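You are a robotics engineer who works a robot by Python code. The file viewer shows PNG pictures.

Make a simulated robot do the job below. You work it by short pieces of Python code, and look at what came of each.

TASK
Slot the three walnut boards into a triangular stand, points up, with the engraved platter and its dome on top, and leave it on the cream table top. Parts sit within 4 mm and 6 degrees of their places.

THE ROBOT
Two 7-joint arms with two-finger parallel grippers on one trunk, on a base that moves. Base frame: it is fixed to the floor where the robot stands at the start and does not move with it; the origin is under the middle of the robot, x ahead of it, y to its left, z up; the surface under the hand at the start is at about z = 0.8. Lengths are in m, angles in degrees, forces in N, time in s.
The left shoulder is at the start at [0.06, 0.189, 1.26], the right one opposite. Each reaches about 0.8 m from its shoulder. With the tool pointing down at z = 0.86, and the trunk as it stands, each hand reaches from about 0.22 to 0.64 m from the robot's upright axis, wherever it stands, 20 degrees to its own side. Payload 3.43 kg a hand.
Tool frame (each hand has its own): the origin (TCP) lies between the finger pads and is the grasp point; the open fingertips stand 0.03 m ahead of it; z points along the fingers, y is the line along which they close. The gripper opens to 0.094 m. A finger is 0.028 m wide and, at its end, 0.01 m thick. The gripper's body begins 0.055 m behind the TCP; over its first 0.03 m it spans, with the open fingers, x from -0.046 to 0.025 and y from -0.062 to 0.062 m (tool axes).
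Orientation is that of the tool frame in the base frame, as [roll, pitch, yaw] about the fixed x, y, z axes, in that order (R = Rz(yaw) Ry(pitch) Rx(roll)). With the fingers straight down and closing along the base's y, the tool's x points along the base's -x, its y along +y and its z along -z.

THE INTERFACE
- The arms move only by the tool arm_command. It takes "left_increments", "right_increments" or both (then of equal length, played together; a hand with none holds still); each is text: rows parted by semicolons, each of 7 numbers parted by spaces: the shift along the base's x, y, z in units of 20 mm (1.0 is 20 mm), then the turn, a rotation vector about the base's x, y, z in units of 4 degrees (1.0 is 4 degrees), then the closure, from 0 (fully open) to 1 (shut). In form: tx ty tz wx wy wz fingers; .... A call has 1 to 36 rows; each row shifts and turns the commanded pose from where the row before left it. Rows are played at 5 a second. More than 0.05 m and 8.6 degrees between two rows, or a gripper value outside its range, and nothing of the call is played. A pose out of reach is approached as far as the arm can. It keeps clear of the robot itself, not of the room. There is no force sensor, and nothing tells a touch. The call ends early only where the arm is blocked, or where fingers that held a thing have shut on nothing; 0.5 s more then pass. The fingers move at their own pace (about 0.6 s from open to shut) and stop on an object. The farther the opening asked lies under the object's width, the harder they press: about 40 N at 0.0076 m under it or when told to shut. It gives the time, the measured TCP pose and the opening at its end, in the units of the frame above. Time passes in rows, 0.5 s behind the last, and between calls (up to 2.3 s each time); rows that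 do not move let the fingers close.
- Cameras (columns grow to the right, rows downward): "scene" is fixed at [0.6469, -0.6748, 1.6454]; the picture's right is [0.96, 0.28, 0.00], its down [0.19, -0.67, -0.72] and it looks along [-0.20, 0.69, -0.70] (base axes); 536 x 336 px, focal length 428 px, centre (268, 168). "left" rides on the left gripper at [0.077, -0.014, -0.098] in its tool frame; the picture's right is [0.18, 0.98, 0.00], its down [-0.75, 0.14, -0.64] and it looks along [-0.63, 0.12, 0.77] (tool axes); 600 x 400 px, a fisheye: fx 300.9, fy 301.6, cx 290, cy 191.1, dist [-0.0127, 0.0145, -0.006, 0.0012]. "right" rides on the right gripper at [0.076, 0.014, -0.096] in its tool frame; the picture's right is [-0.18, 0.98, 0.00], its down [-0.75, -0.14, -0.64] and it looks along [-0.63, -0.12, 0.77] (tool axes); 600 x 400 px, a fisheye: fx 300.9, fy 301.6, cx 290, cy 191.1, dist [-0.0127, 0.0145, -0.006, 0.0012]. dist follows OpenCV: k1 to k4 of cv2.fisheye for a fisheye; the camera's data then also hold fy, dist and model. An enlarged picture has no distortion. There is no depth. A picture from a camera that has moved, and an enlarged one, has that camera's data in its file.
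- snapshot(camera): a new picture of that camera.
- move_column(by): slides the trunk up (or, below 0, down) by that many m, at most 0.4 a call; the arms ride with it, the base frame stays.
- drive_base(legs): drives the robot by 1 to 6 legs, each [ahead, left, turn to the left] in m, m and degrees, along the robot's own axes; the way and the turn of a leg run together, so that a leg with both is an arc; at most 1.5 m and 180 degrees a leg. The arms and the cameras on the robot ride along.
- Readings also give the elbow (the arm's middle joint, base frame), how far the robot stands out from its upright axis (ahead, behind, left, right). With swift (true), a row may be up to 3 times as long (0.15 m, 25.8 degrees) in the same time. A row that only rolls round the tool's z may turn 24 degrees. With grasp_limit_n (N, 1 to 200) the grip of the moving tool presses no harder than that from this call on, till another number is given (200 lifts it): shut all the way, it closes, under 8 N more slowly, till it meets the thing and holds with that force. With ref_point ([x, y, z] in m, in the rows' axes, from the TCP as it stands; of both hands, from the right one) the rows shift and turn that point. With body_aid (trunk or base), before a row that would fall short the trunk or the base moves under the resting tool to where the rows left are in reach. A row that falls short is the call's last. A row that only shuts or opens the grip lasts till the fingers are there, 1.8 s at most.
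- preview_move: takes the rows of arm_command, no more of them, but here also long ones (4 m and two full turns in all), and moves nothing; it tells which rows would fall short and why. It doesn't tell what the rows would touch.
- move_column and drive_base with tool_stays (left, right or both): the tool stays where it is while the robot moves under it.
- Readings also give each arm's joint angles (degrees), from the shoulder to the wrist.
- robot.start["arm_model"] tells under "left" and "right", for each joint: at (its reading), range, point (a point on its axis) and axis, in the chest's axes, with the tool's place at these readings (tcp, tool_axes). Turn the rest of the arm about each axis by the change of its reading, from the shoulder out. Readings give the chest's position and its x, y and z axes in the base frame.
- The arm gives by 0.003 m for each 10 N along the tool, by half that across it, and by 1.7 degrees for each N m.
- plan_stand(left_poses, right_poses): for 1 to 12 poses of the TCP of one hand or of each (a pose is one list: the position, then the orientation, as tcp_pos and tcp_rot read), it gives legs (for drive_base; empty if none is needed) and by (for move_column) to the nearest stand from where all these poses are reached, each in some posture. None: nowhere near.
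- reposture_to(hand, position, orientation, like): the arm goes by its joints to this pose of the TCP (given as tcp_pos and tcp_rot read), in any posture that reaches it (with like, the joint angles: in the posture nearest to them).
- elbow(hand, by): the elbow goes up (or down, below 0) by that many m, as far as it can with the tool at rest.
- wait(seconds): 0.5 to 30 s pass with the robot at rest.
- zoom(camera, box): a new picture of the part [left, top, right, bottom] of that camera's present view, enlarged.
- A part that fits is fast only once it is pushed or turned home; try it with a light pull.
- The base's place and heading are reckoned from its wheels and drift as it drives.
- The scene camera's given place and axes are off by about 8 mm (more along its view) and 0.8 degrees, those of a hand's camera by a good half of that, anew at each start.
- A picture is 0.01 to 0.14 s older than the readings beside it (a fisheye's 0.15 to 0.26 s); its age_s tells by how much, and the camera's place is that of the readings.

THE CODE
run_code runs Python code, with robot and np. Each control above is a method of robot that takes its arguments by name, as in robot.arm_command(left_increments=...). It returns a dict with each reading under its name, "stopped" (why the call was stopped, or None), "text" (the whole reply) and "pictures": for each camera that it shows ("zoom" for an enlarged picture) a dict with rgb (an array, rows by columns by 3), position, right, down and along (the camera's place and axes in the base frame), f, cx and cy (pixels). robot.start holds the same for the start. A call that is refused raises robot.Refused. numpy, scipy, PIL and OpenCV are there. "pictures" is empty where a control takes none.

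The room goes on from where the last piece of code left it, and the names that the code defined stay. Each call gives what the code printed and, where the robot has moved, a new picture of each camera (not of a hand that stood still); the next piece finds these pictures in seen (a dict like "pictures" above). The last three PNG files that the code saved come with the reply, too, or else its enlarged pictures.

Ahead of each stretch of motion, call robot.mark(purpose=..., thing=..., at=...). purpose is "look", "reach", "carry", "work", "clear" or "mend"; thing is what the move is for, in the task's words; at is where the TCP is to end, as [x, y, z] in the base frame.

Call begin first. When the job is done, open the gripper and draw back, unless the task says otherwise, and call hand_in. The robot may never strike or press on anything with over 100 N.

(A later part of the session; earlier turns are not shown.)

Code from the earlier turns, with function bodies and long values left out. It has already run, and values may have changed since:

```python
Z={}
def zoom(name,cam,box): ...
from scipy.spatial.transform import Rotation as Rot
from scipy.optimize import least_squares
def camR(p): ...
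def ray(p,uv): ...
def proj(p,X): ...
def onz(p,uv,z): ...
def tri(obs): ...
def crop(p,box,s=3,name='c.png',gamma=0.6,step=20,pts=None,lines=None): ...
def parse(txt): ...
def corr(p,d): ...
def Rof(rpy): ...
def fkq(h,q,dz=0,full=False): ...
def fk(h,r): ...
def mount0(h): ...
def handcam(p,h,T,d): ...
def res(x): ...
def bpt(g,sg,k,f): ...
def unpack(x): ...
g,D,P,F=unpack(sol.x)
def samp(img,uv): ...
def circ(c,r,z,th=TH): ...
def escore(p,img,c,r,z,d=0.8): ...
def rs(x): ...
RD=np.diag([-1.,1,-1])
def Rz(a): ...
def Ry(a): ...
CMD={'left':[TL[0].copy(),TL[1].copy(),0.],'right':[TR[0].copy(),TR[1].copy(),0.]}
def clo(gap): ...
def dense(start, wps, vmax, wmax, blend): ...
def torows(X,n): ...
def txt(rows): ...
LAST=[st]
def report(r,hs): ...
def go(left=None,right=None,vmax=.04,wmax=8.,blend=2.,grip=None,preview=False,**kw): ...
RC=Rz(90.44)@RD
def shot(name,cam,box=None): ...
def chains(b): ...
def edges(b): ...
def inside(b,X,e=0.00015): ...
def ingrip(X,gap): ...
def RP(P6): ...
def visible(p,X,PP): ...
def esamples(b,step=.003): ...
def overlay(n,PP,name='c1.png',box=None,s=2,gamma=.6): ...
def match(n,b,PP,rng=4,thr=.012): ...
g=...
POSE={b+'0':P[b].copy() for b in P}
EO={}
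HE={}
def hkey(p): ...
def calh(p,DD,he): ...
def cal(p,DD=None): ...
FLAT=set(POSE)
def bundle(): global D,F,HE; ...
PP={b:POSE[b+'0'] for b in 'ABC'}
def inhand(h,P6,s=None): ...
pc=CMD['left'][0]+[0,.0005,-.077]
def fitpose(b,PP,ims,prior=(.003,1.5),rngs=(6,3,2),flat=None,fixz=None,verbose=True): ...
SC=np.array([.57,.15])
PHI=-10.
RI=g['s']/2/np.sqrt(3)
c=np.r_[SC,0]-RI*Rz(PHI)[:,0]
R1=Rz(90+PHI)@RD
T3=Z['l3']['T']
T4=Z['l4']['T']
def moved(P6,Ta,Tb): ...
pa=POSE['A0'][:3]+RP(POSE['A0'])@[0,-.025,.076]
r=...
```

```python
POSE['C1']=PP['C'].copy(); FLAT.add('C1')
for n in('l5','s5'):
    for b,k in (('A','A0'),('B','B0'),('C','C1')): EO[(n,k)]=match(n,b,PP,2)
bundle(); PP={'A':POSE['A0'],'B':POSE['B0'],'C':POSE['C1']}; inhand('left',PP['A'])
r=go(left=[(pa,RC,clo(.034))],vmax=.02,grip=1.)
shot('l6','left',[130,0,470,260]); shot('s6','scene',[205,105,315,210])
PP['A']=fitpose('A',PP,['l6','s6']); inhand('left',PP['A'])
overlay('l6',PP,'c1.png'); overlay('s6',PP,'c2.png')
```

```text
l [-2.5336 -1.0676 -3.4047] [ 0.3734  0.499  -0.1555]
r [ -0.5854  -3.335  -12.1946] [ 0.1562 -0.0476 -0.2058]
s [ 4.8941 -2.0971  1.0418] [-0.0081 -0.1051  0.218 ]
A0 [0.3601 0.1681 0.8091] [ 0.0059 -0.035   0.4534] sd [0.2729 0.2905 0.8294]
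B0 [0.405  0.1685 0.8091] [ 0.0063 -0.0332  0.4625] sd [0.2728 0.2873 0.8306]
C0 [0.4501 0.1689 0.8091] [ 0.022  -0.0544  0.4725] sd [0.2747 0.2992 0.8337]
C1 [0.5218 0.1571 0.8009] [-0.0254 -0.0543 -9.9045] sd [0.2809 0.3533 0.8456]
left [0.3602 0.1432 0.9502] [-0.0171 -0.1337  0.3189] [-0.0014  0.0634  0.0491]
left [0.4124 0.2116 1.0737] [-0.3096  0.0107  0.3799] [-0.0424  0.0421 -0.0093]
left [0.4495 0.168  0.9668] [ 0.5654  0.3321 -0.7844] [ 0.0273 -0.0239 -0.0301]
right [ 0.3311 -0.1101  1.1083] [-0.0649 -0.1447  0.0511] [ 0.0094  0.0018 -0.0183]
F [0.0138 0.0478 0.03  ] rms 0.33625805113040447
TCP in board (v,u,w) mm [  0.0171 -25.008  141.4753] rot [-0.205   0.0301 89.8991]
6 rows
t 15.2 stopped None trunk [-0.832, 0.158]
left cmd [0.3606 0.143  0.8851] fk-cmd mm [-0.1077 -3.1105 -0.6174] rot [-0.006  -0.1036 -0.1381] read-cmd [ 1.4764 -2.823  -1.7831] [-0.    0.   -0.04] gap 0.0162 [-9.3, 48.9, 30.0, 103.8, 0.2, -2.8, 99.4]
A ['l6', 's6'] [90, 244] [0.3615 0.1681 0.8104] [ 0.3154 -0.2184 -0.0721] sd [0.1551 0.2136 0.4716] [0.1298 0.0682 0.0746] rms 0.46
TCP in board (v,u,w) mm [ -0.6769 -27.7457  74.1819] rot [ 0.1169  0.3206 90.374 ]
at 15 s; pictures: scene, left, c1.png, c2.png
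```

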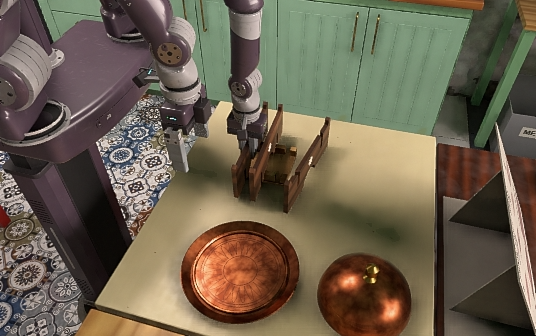

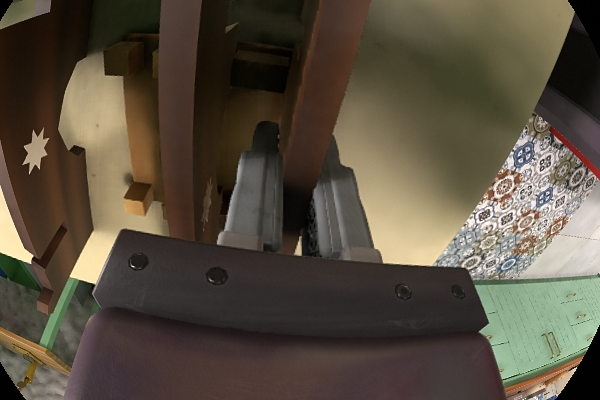

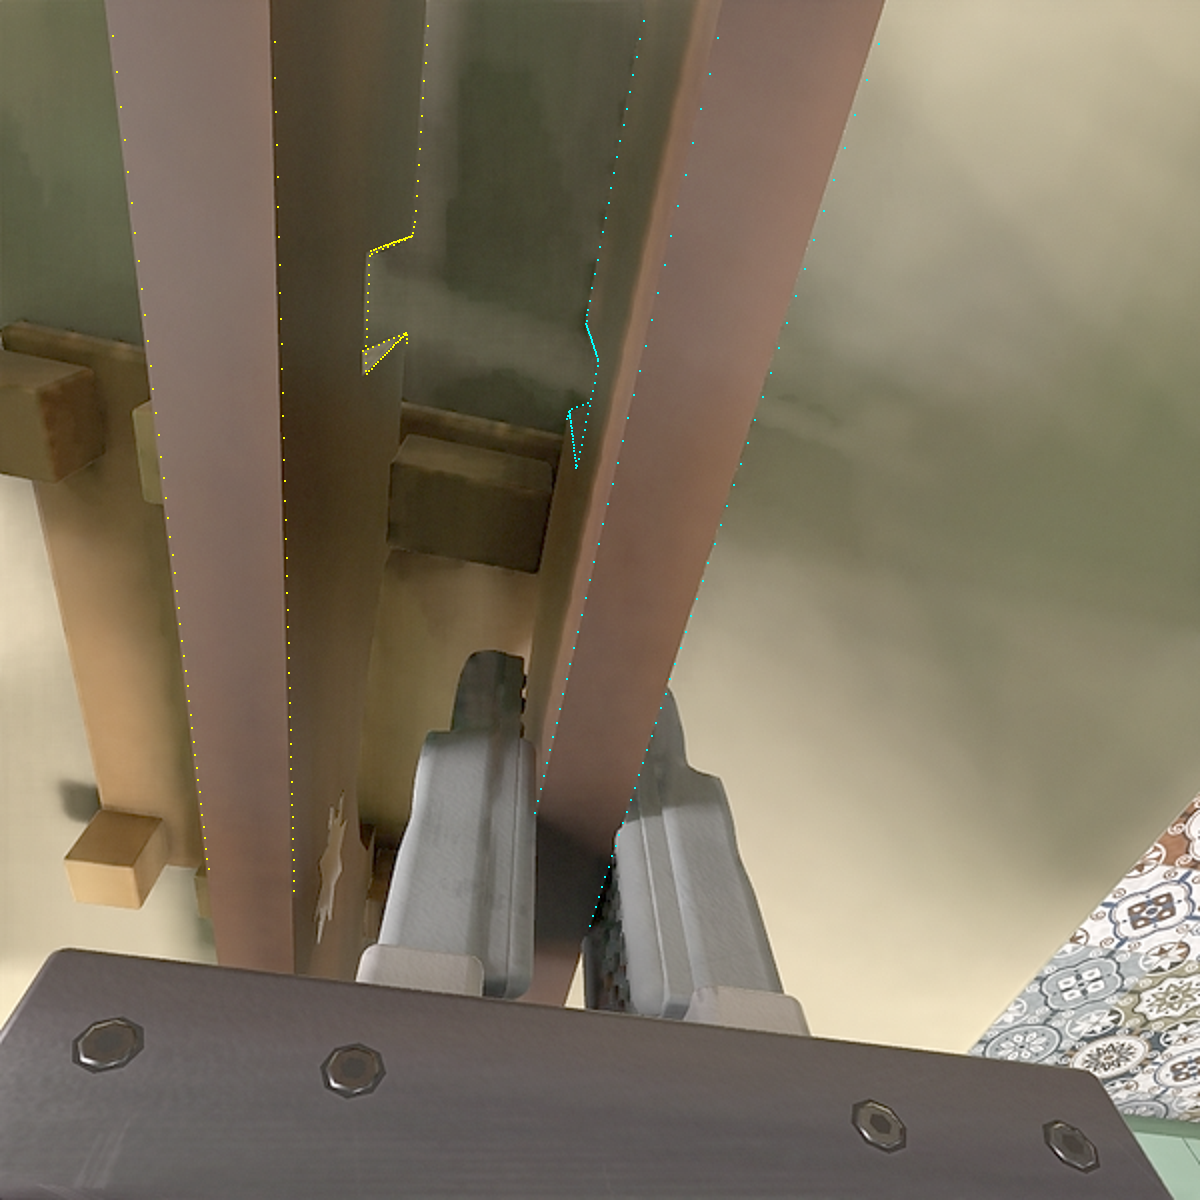

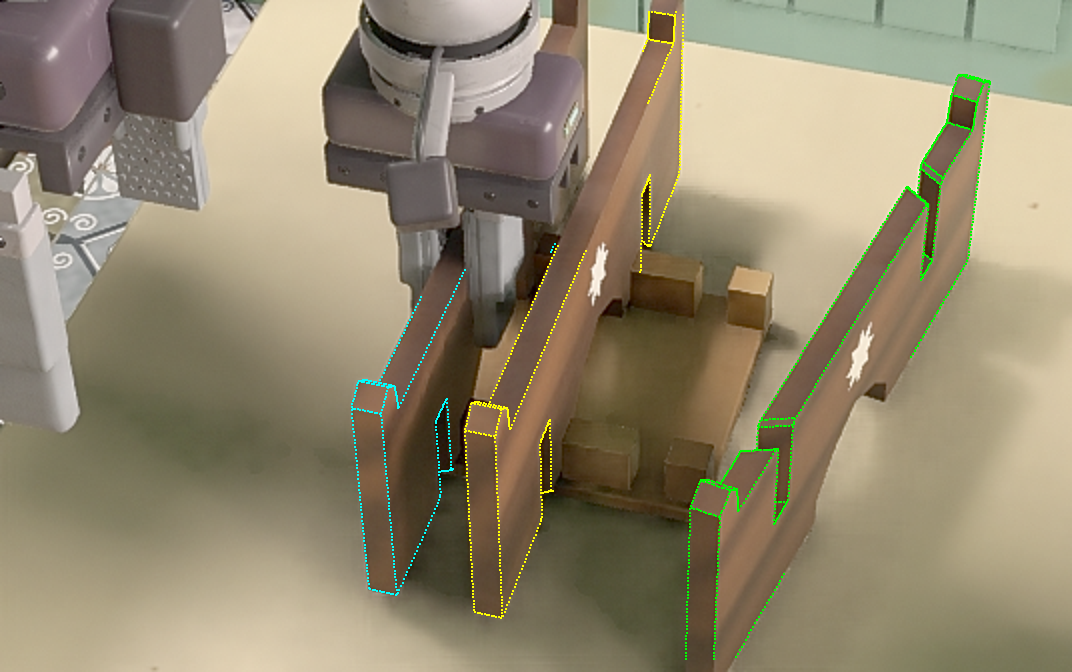

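```python
def fithand(ims,PP,bs,rngs=(5,3,2),prior=(.001,.15)):
    k=hkey(Z[ims[0]]); x=HE.get(k,np.zeros(6))
    for rg in rngs:
        M={(n,b):match(n,b,PP,rg) for n in ims for b in bs}
        def rs(x):
            r=[x[:3]/prior[0],x[3:]/np.radians(prior[1])]
            for (n,b),(X,uv,nn) in M.items():
                if len(X): e=((proj(calh(Z[n],D,{k:x}),X@RP(PP[b]).T+PP[b][:3])-uv)*nn).sum(1)/(rg/4); r.append(.5*np.sign(e)*np.sqrt(np.log1p(e**2/2)*2))
            return np.concatenate(r)
        s=least_squares(rs,x,x_scale=.001); x=s.x; HE[k]=x
    sd=np.sqrt(np.diag(np.linalg.inv(s.jac.T@s.jac)))
    print('hand err',x[:3]*1000,np.degrees(x[3:]),'sd',sd[:3]*1000,'rms %.2f'%np.sqrt(np.mean(s.fun**2)))
def hand(h,s=None):
    T=fk(h,s or LAST[0]); e=HE.get((h,)+tuple(np.round(T[0],4)),np.zeros(6)); return T[0]+e[:3],RP(e)@T[1]
def fromhand(T,tcp,yaw):
    R=T[1]@RD@Rz(-yaw); return np.r_[T[0]-R@np.array(tcp),Rot.from_matrix(R).as_rotvec()]
shot('l6b','left',[0,10,280,330])
fithand(['l6','l6b'],PP,'BC')
inhand('left',POSE['A0'])
PP['A']=fromhand(hand('left'),[0,-.028,.0757],90)
PP['A']=fitpose('A',PP,['l6','s6'],prior=(.001,.5),rngs=(4,3,2)); inhand('left',PP['A'])
overlay('l6',PP,'c1.png'); overlay('l6b',PP,'c2.png')
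```

```text
hand err [-0.6377 -0.5455  0.7779] [0.0877 0.0621 0.1011] sd [0.037  0.0422 0.0753] rms 0.31
TCP in board (v,u,w) mm [ -0.3902 -28.7437  76.1643] rot [-0.007  -0.0755 89.9495]
A ['l6', 's6'] [99, 241] [0.36   0.1679 0.8096] [ 0.0857 -0.1581  0.4711] sd [0.1246 0.1685 0.3753] [0.1114 0.0524 0.0581] rms 0.29
TCP in board (v,u,w) mm [ -0.154  -28.4635  75.736 ] rot [ 0.116   0.0045 89.9316]
at 15 s; pictures: c1.png, c2.png
```

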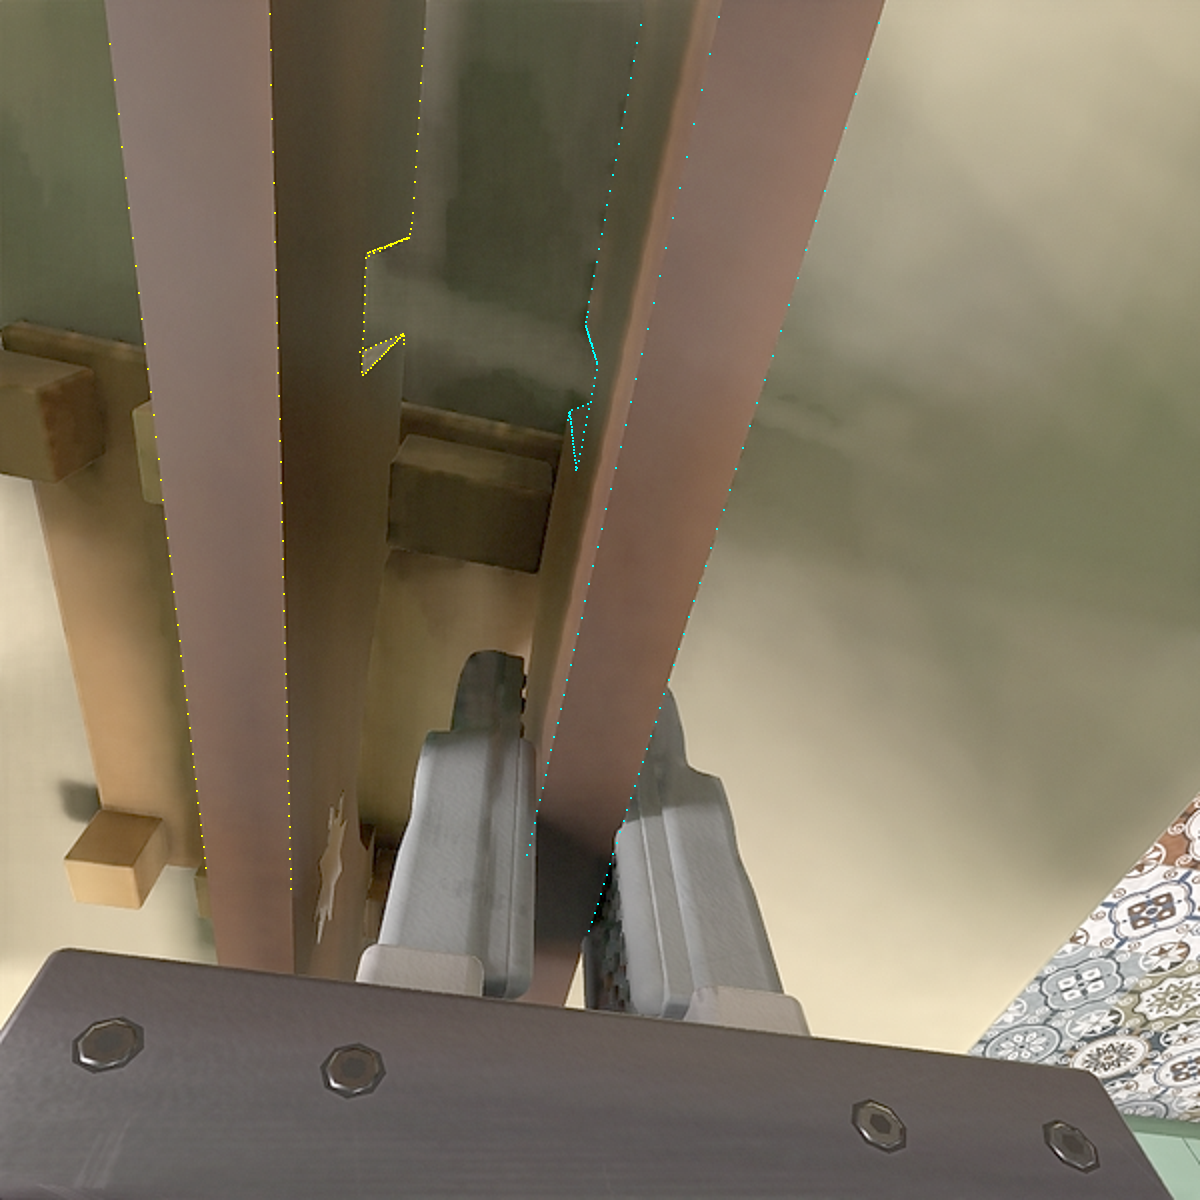

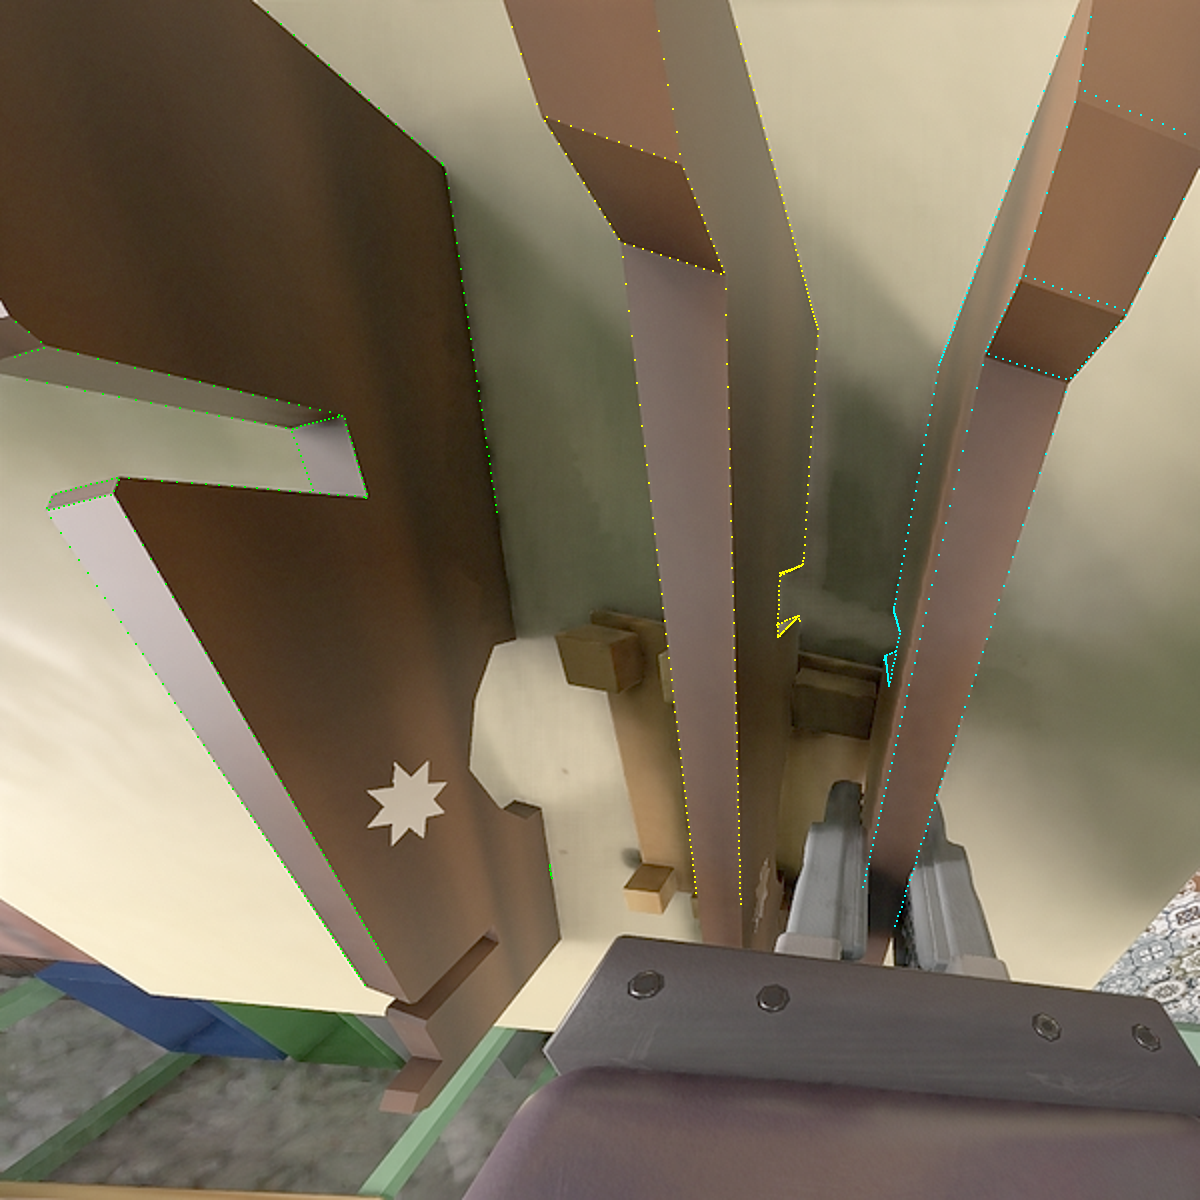

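```python
def yawof(P6): return Rot.from_rotvec(P6[3:]).as_euler('xyz',degrees=True)[2]
def slotpose(PC6,rel):
    y=yawof(PC6); cen=PC6[:3]+RI*Rz(y)[:,0]; R=Rz(y+rel); return np.r_[cen-RI*R[:,0],Rot.from_matrix(R).as_rotvec()]
TA=slotpose(PP['C'],-120); GA=np.array([-.0001,-.0286,.076])
pA=TA[:3]+RP(TA)@GA; RA=RP(TA)@Rz(90)@RD; print(pA,yawof(TA))
robot.mark(purpose='carry',thing='walnut board with one top and one bottom slot',at=pA.tolist())
wp=[(np.r_[pa[:2],1.025],RC,1.),(np.r_[pA[:2],1.02],RA,1.),(pA+[0,0,.097],RA,1.)]
r=go(left=wp,vmax=.028,wmax=8.3,blend=2.)
shot('l7','left',[130,0,430,280]); shot('s7','scene',[285,75,395,180])
PP['A']=fromhand(hand('left'),GA,90)
fithand(['l7'],PP,'C')
PP['A']=fromhand(hand('left'),GA,90)
PP['A']=fitpose('A',PP,['l7','s7'],prior=(.001,.5),rngs=(4,3,2)); inhand('left',PP['A'])
def err(b,T6):
    R=RP(T6); print(b,'rot err',Rot.from_matrix(R.T@RP(PP[b])).as_euler('xyz',degrees=True))
    for sg in(-1,1):
        X=np.array([0,sg*.085,0]); d=PP[b][:3]+RP(PP[b])@X-T6[:3]-R@X; print('  slot',sg,'world',d*1000,'board',R.T@d*1000)
err('A',TA)
overlay('l7',PP,'c1.png'); overlay('s7',PP,'c2.png')
```

```text
[0.5798 0.2047 0.8769] -129.90452479354573
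25 rows
t 20.7 stopped None trunk [-0.832, 0.158]
left cmd [0.5798 0.2047 0.9739] fk-cmd mm [-0.5132 -0.9103 -0.3093] rot [0.3478 0.1044 0.152 ] read-cmd [ 0.7279 -0.7391 -1.286 ] [0.4099 0.1789 0.1038] gap 0.0162 [1.5, 64.6, 6.6, 64.2, -0.5, 44.7, -40.9]
hand err [ 0.3183 -0.0259 -0.2618] [-0.0712  0.1672 -0.0487] sd [0.1114 0.1767 0.2503] rms 0.24
A ['l7', 's7'] [103, 421] [0.6011 0.1856 0.8972] [  -0.4256    0.0606 -129.8059] sd [0.0717 0.092  0.1156] [0.0493 0.0407 0.0317] rms 0.25
TCP in board (v,u,w) mm [ -0.2801 -28.683   75.9169] rot [-0.022  -0.0397 90.0038]
A rot err [-0.4256  0.0606  0.0986]
  slot -1 world [-0.6895 -0.781  96.9322] board [ 1.0415 -0.0279 96.9322]
  slot 1 world [-0.5047 -0.5523 95.6694] board [ 0.7475 -0.0328 95.6694]
at 21 s; pictures: scene, left, c1.png, c2.png
```

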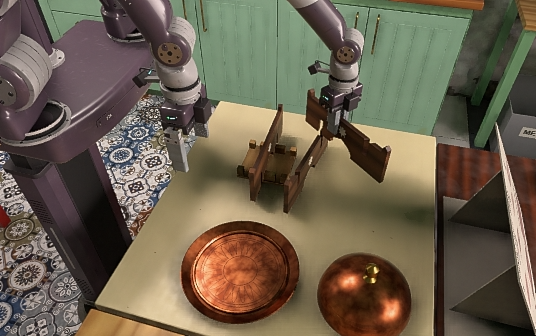

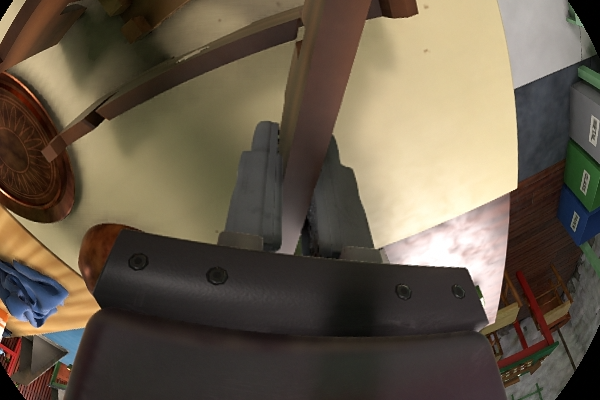

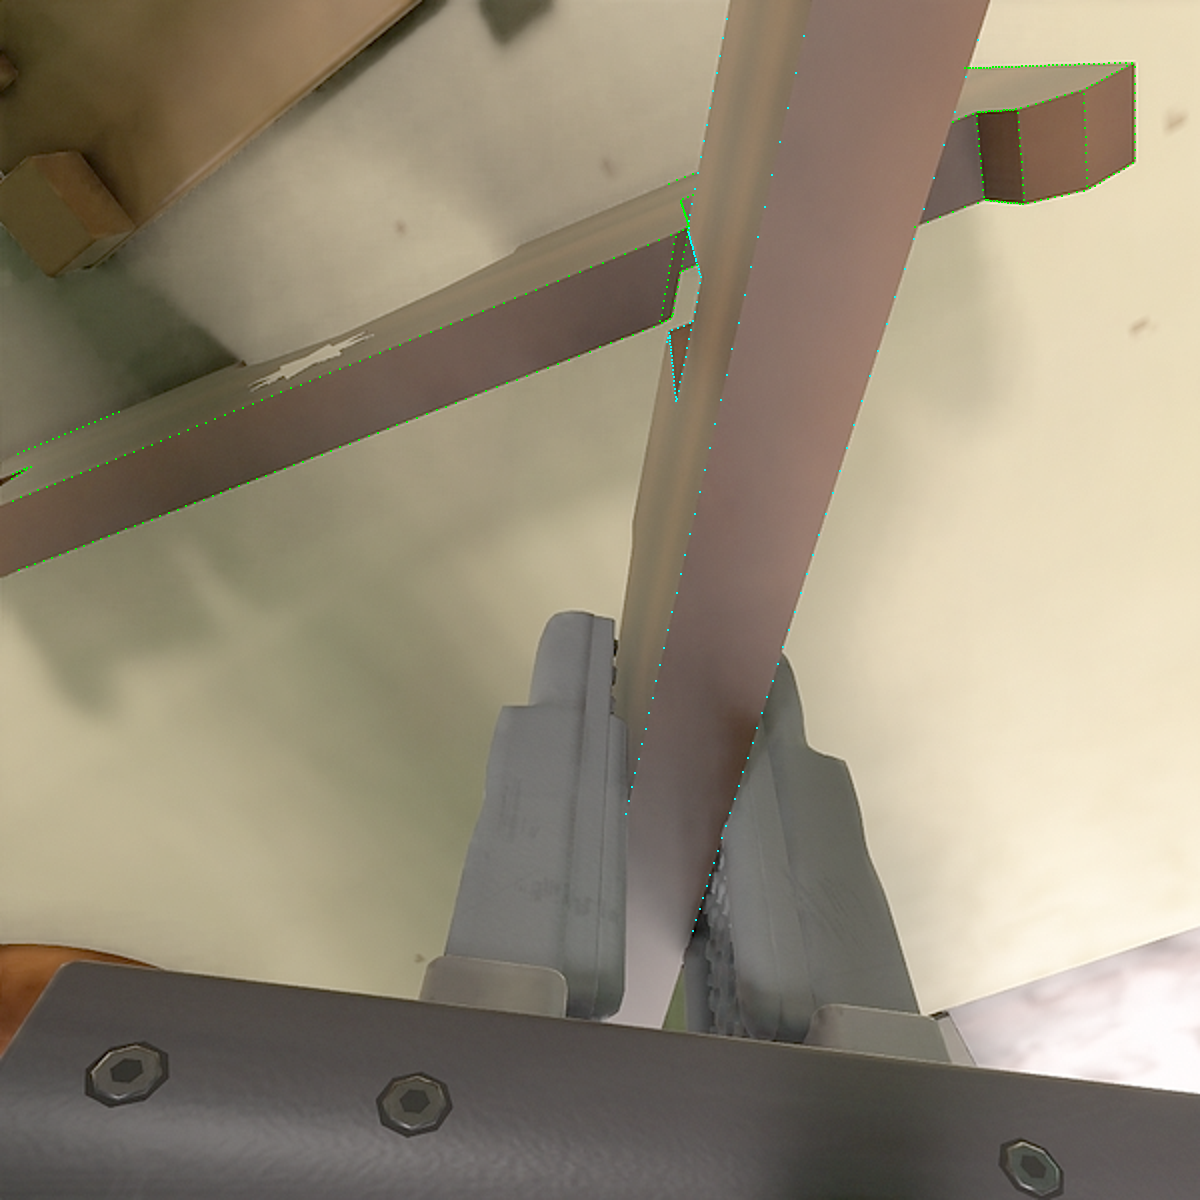

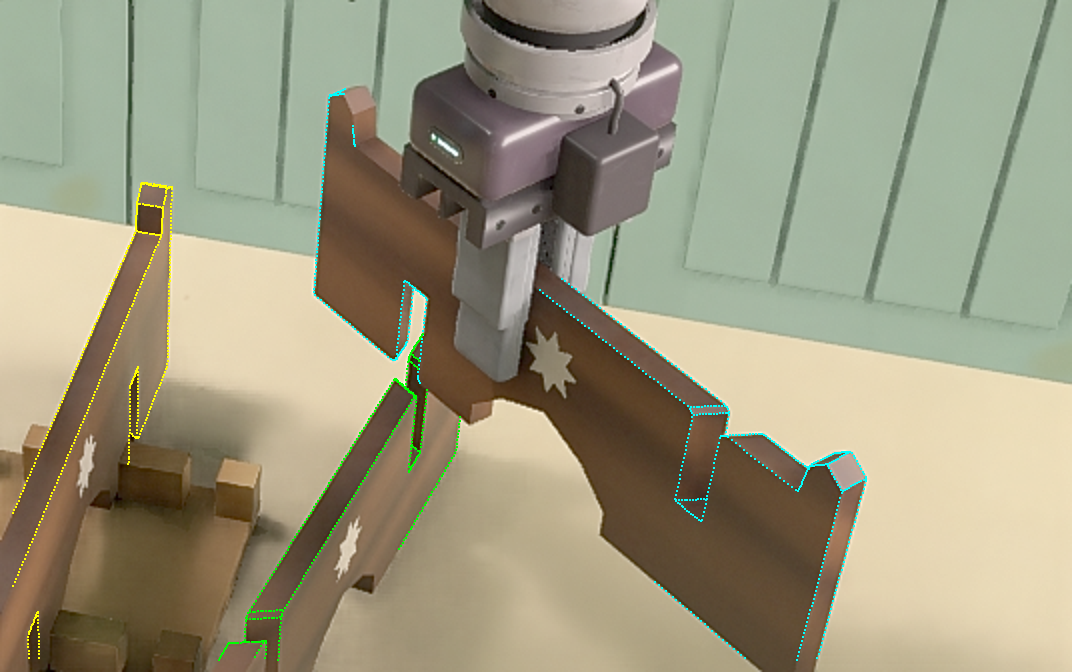

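```python
RA2=Rot.from_rotvec(RP(TA)[:,0]*np.radians(.35)).as_matrix()@Rz(-.08)@RA
pA2=pA+[.0005,.0008,0]
r=go(left=[(pA2+[0,0,.093],RA2,1.),(pA2+[0,0,.05],RA2,1.)],vmax=.008,blend=1.5)
def look(i,b,G,yaw,static,T6,lb=[130,0,430,280],sb=[285,85,395,190]):
    shot('l%d'%i,'left',lb); shot('s%d'%i,'scene',sb)
    PP[b]=fromhand(hand('left'),G,yaw)
    for k in static: PP[k]=fitpose(k,PP,['s%d'%i],prior=(.001,.5),rngs=(4,2),fixz=ZT)
    fithand(['l%d'%i],PP,static)
    PP[b]=fromhand(hand('left'),G,yaw)
    PP[b]=fitpose(b,PP,['l%d'%i,'s%d'%i],prior=(.001,.5),rngs=(4,3,2)); inhand('left',PP[b]); err(b,T6)
    overlay('l%d'%i,PP,'c1.png'); overlay('s%d'%i,PP,'c2.png')
ZT=POSE['C1'][2]; GA=np.array([-.0002,-.0287,.0759])
look(8,'A',GA,90,'C',TA,sb=[275,90,400,215])
```

```text
8 rows
t 22.8 stopped None trunk [-0.832, 0.158]
left cmd [0.5803 0.2055 0.9269] fk-cmd mm [-1.5866 -1.442   0.0783] rot [-0.0928 -0.1452  0.164 ] read-cmd [ 0.0279 -1.5391 -0.686 ] [-0.0325 -0.038   0.0845] gap 0.0162 [1.8, 70.6, 7.5, 60.5, 0.5, 41.0, -42.0]
C ['s8'] [415] [0.5218 0.1576 0.8009] [ 0.1345 -0.47   -9.9499] sd [0.1493 0.3207 0.0988] [0.0999 0.1039 0.0509] rms 0.33
hand err [0.7678 0.3609 0.7902] [ 0.2     0.0782 -0.1086] sd [0.0777 0.1023 0.2607] rms 0.24
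A ['l8', 's8'] [82, 406] [0.6016 0.1858 0.8511] [   0.1391    0.0878 -129.939 ] sd [0.1011 0.147  0.1535] [0.0671 0.0534 0.042 ] rms 0.28
TCP in board (v,u,w) mm [ -0.1504 -28.7883  76.7439] rot [ 0.038  -0.1935 90.0095]
A rot err [ 0.1391  0.0878 -0.0345]
  slot -1 world [ 0.0335 -0.4438 49.9882] board [ 0.319   0.3104 49.9882]
  slot 1 world [-0.033  -0.5226 50.401 ] board [ 0.422   0.3099 50.401 ]
at 23 s; pictures: scene, left, c1.png, c2.png
```

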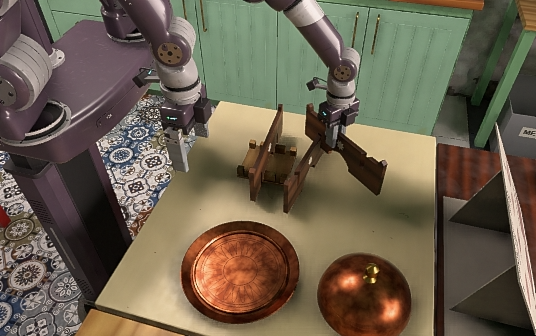

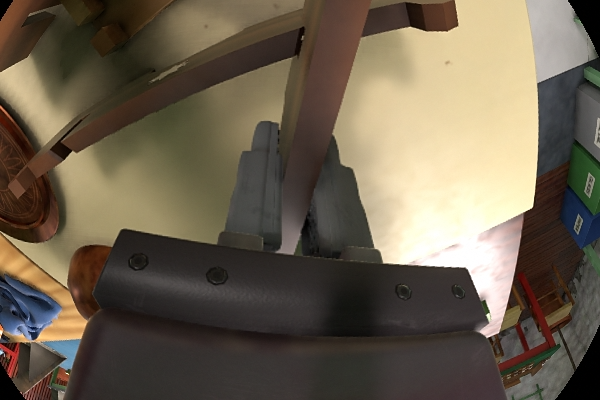

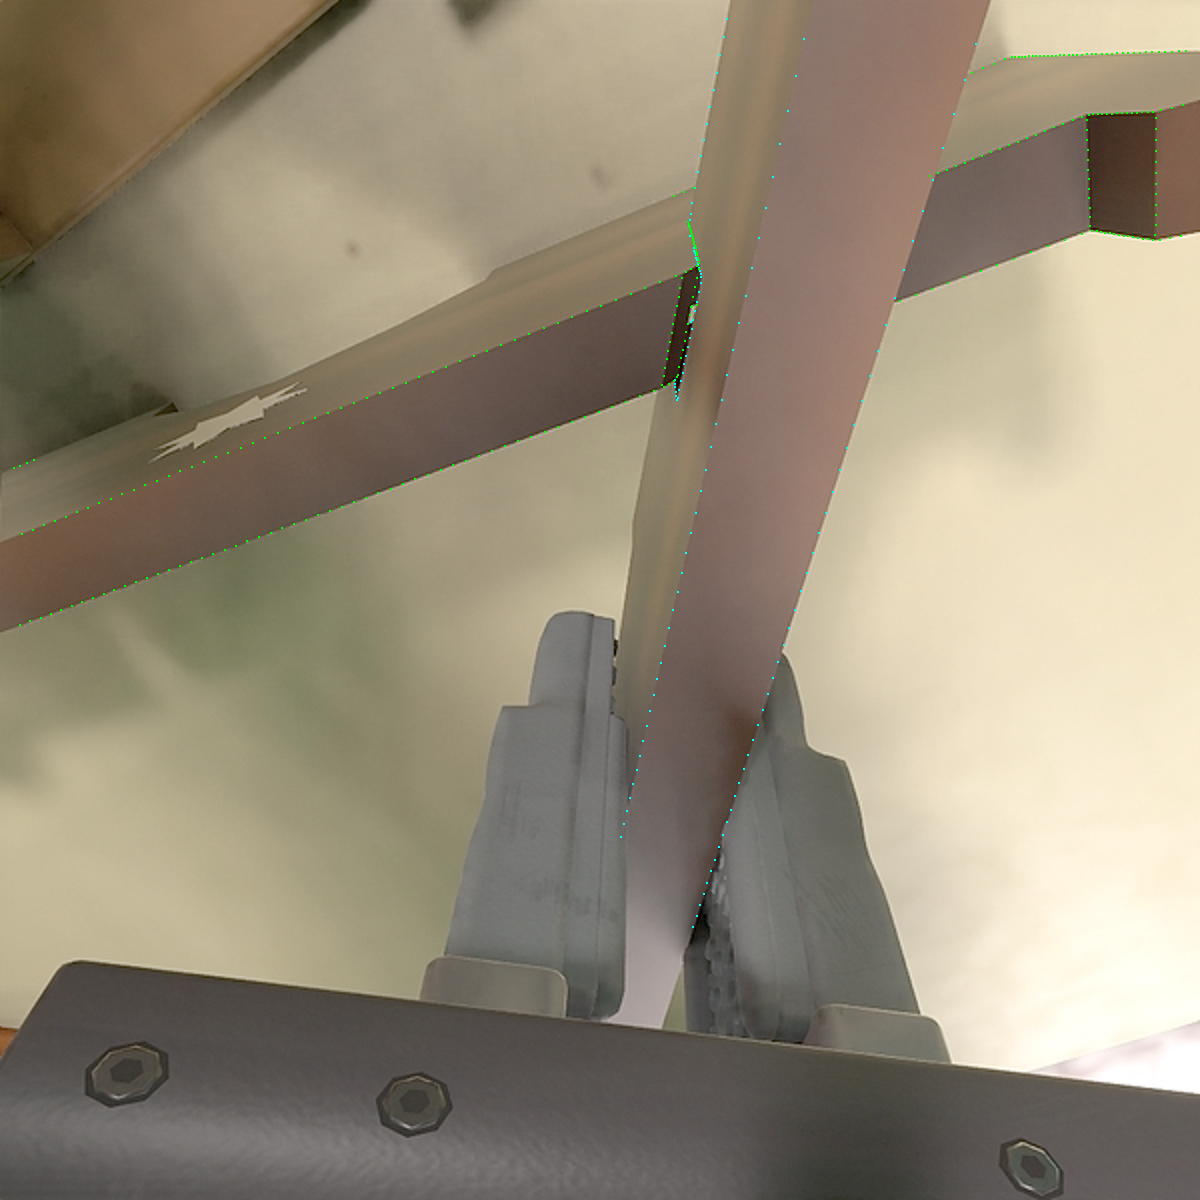

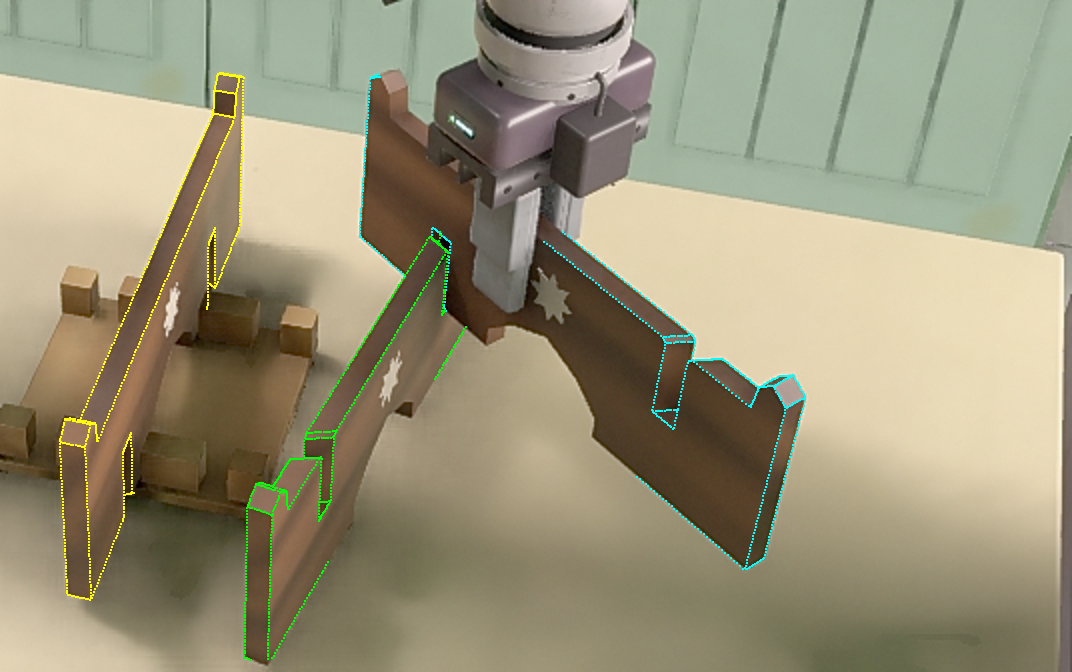

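```python
robot.mark(purpose='work',thing='walnut board into the first slot',at=pA.tolist())
pA3=pA2+[.0004,.0003,-.0005]
r=go(left=[(pA3,RA2,1.)],vmax=.006,blend=1.5)
look(9,'A',GA,90,'C',TA,sb=[275,100,400,215])
```

```text
10 rows
t 25.0 stopped None trunk [-0.832, 0.158]
left cmd [0.5807 0.2058 0.8764] fk-cmd mm [-0.2996 -0.5328  1.3178] rot [-0.0261 -0.0431  0.1921] read-cmd [ 0.5279 -0.7391  0.714 ] [-0.0449  0.1028  0.084 ] gap 0.0162 [1.9, 79.5, 6.6, 53.3, 0.4, 40.3, -42.0]
C ['s9'] [344] [0.5221 0.1575 0.8009] [  0.0229   0.174  -10.2044] sd [0.1872 0.5022 0.0991] [0.1541 0.1052 0.0769] rms 0.32
hand err [0.1813 0.6136 0.0216] [-0.0281  0.0807  0.0992] sd [0.0804 0.0497 0.2584] rms 0.21
A ['l9', 's9'] [77, 374] [0.6026 0.1871 0.8016] [   0.2454   -0.0608 -129.8225] sd [0.1028 0.1248 0.1688] [0.0655 0.0549 0.0394] rms 0.25
TCP in board (v,u,w) mm [ -0.298  -28.6828  76.2062] rot [-0.0038 -0.1105 90.1293]
A rot err [ 0.2454 -0.0608  0.082 ]
  slot -1 world [0.8659 0.642  0.3931] board [-1.048   0.2524  0.3931]
  slot 1 world [1.0212 0.8305 1.1212] board [-1.2922  0.2507  1.1212]
at 25 s; pictures: scene, left, c1.png, c2.png
```

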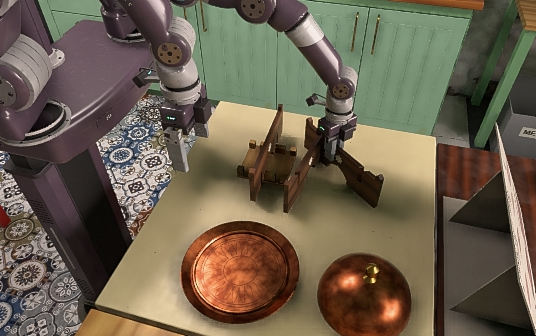

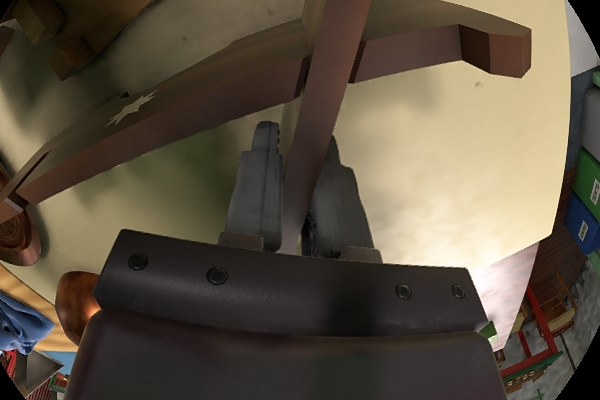

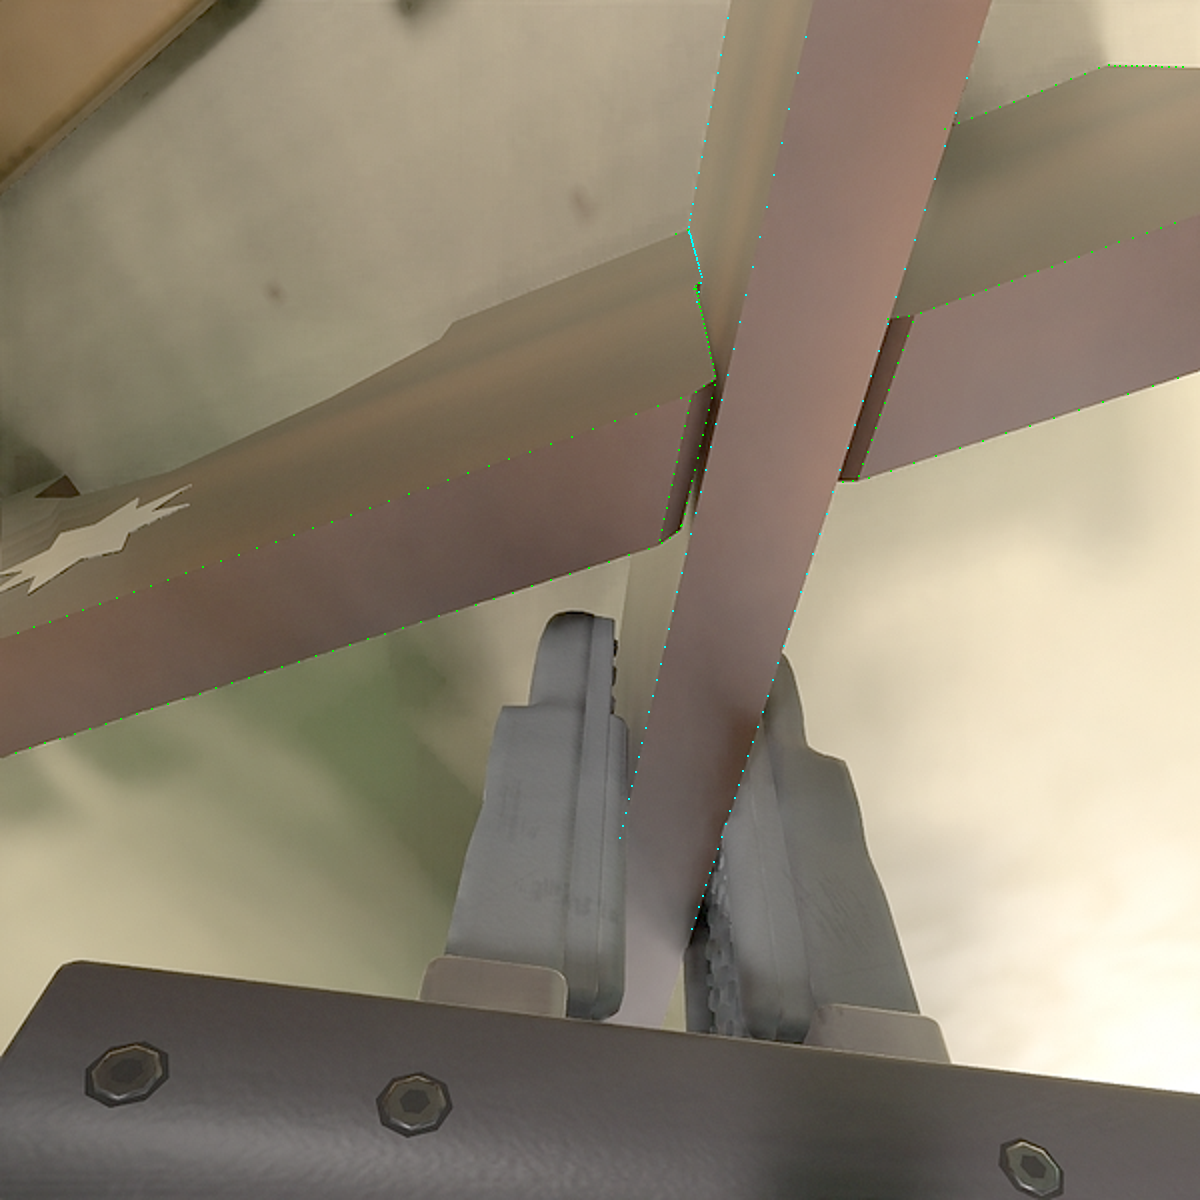

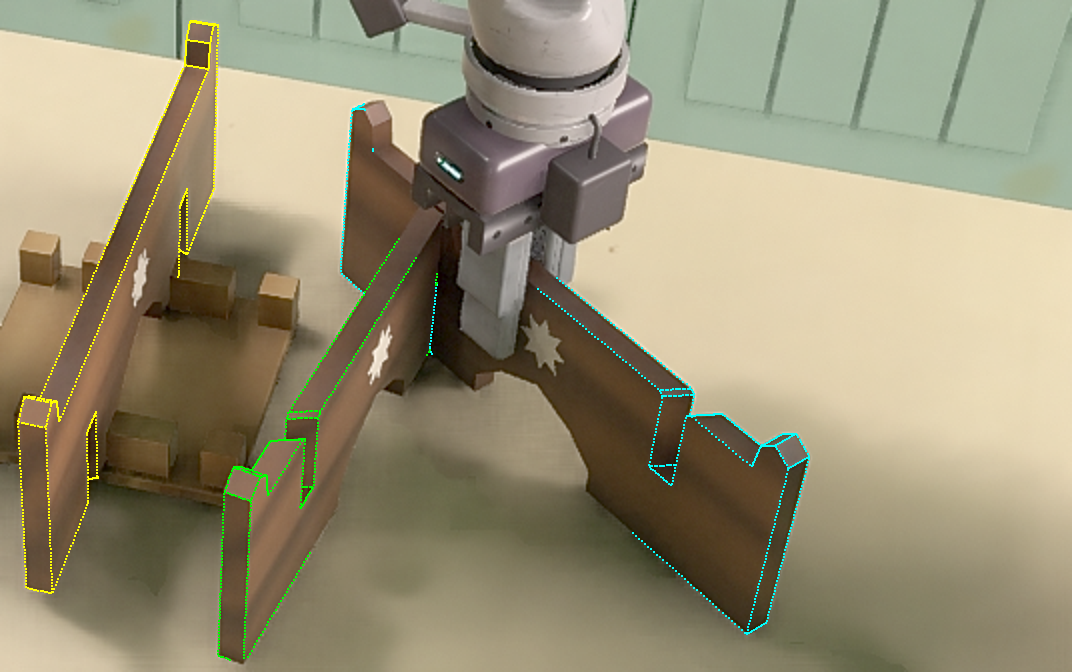

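```python
robot.mark(purpose='work',thing='press the first joint home and try it',at=pA.tolist())
RA3=Rz(-.3)@RA2; pA4=pA3+RP(TA)[:,0]*.0004
r=go(left=[(pA4+[0,0,-.003],RA3,1.)],vmax=.0015,blend=1.)
shot('s10a','scene',[275,100,400,215])
for b in 'CA': PP[b]=fitpose(b,PP,['s10a'],prior=(.001,.5),rngs=(4,2))
r=go(left=[(pA4+[0,0,.004],RA3,1.)],vmax=.003,blend=1.)
shot('l10','left',[130,0,430,280]); shot('s10','scene',[275,100,400,215])
PP['A']=fromhand(hand('left'),GA,90)
for b in 'AC': PP[b]=fitpose(b,PP,['l10','s10'],prior=(.002,1),rngs=(8,4,2))
overlay('l10',PP,'c1.png'); overlay('s10',PP,'c2.png')
```

```text
3 rows
t 25.8 stopped None trunk [-0.832, 0.158]
left cmd [0.5804 0.2055 0.8734] fk-cmd mm [-0.0301 -0.8866  3.684 ] rot [ 0.3005 -0.1338  0.1124] read-cmd [ 1.1845 -0.0323  3.514 ] [0.3137 0.0622 0.1853] gap 0.0162 [1.7, 79.5, 6.7, 53.3, -0.1, 40.1, -41.8]
C ['s10a'] [341] [0.5221 0.1575 0.8009] [  0.0222   0.0111 -10.2277] sd [0.2341 0.7175 0.7439] [0.1683 0.1082 0.0818] rms 0.32
A ['s10a'] [376] [0.6022 0.1869 0.801 ] [  -0.0164    0.1942 -129.9942] sd [0.1359 0.6312 0.5916] [0.1177 0.0957 0.0626] rms 0.26
4 rows
t 26.8 stopped None trunk [-0.832, 0.158]
left cmd [0.5804 0.2055 0.8804] fk-cmd mm [-1.2393 -1.3972  0.1146] rot [-0.0867 -0.0471 -0.0302] read-cmd [ 0.4845 -0.6323 -0.586 ] [0.0319 0.0385 0.0845] gap 0.0162 [1.8, 78.6, 7.0, 54.1, 0.5, 40.0, -42.5]
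A ['l10', 's10'] [70, 382] [0.6017 0.1848 0.8049] [   0.3281    0.0682 -130.3486] sd [0.112  0.1911 0.1975] [0.0737 0.0564 0.0467] rms 0.30
C ['l10', 's10'] [91, 336] [0.522  0.1574 0.801 ] [  0.0931  -0.0179 -10.0726] sd [0.0771 0.1588 0.1292] [0.0627 0.0622 0.0232] rms 0.34
at 27 s; pictures: scene, left, c1.png, c2.png
```

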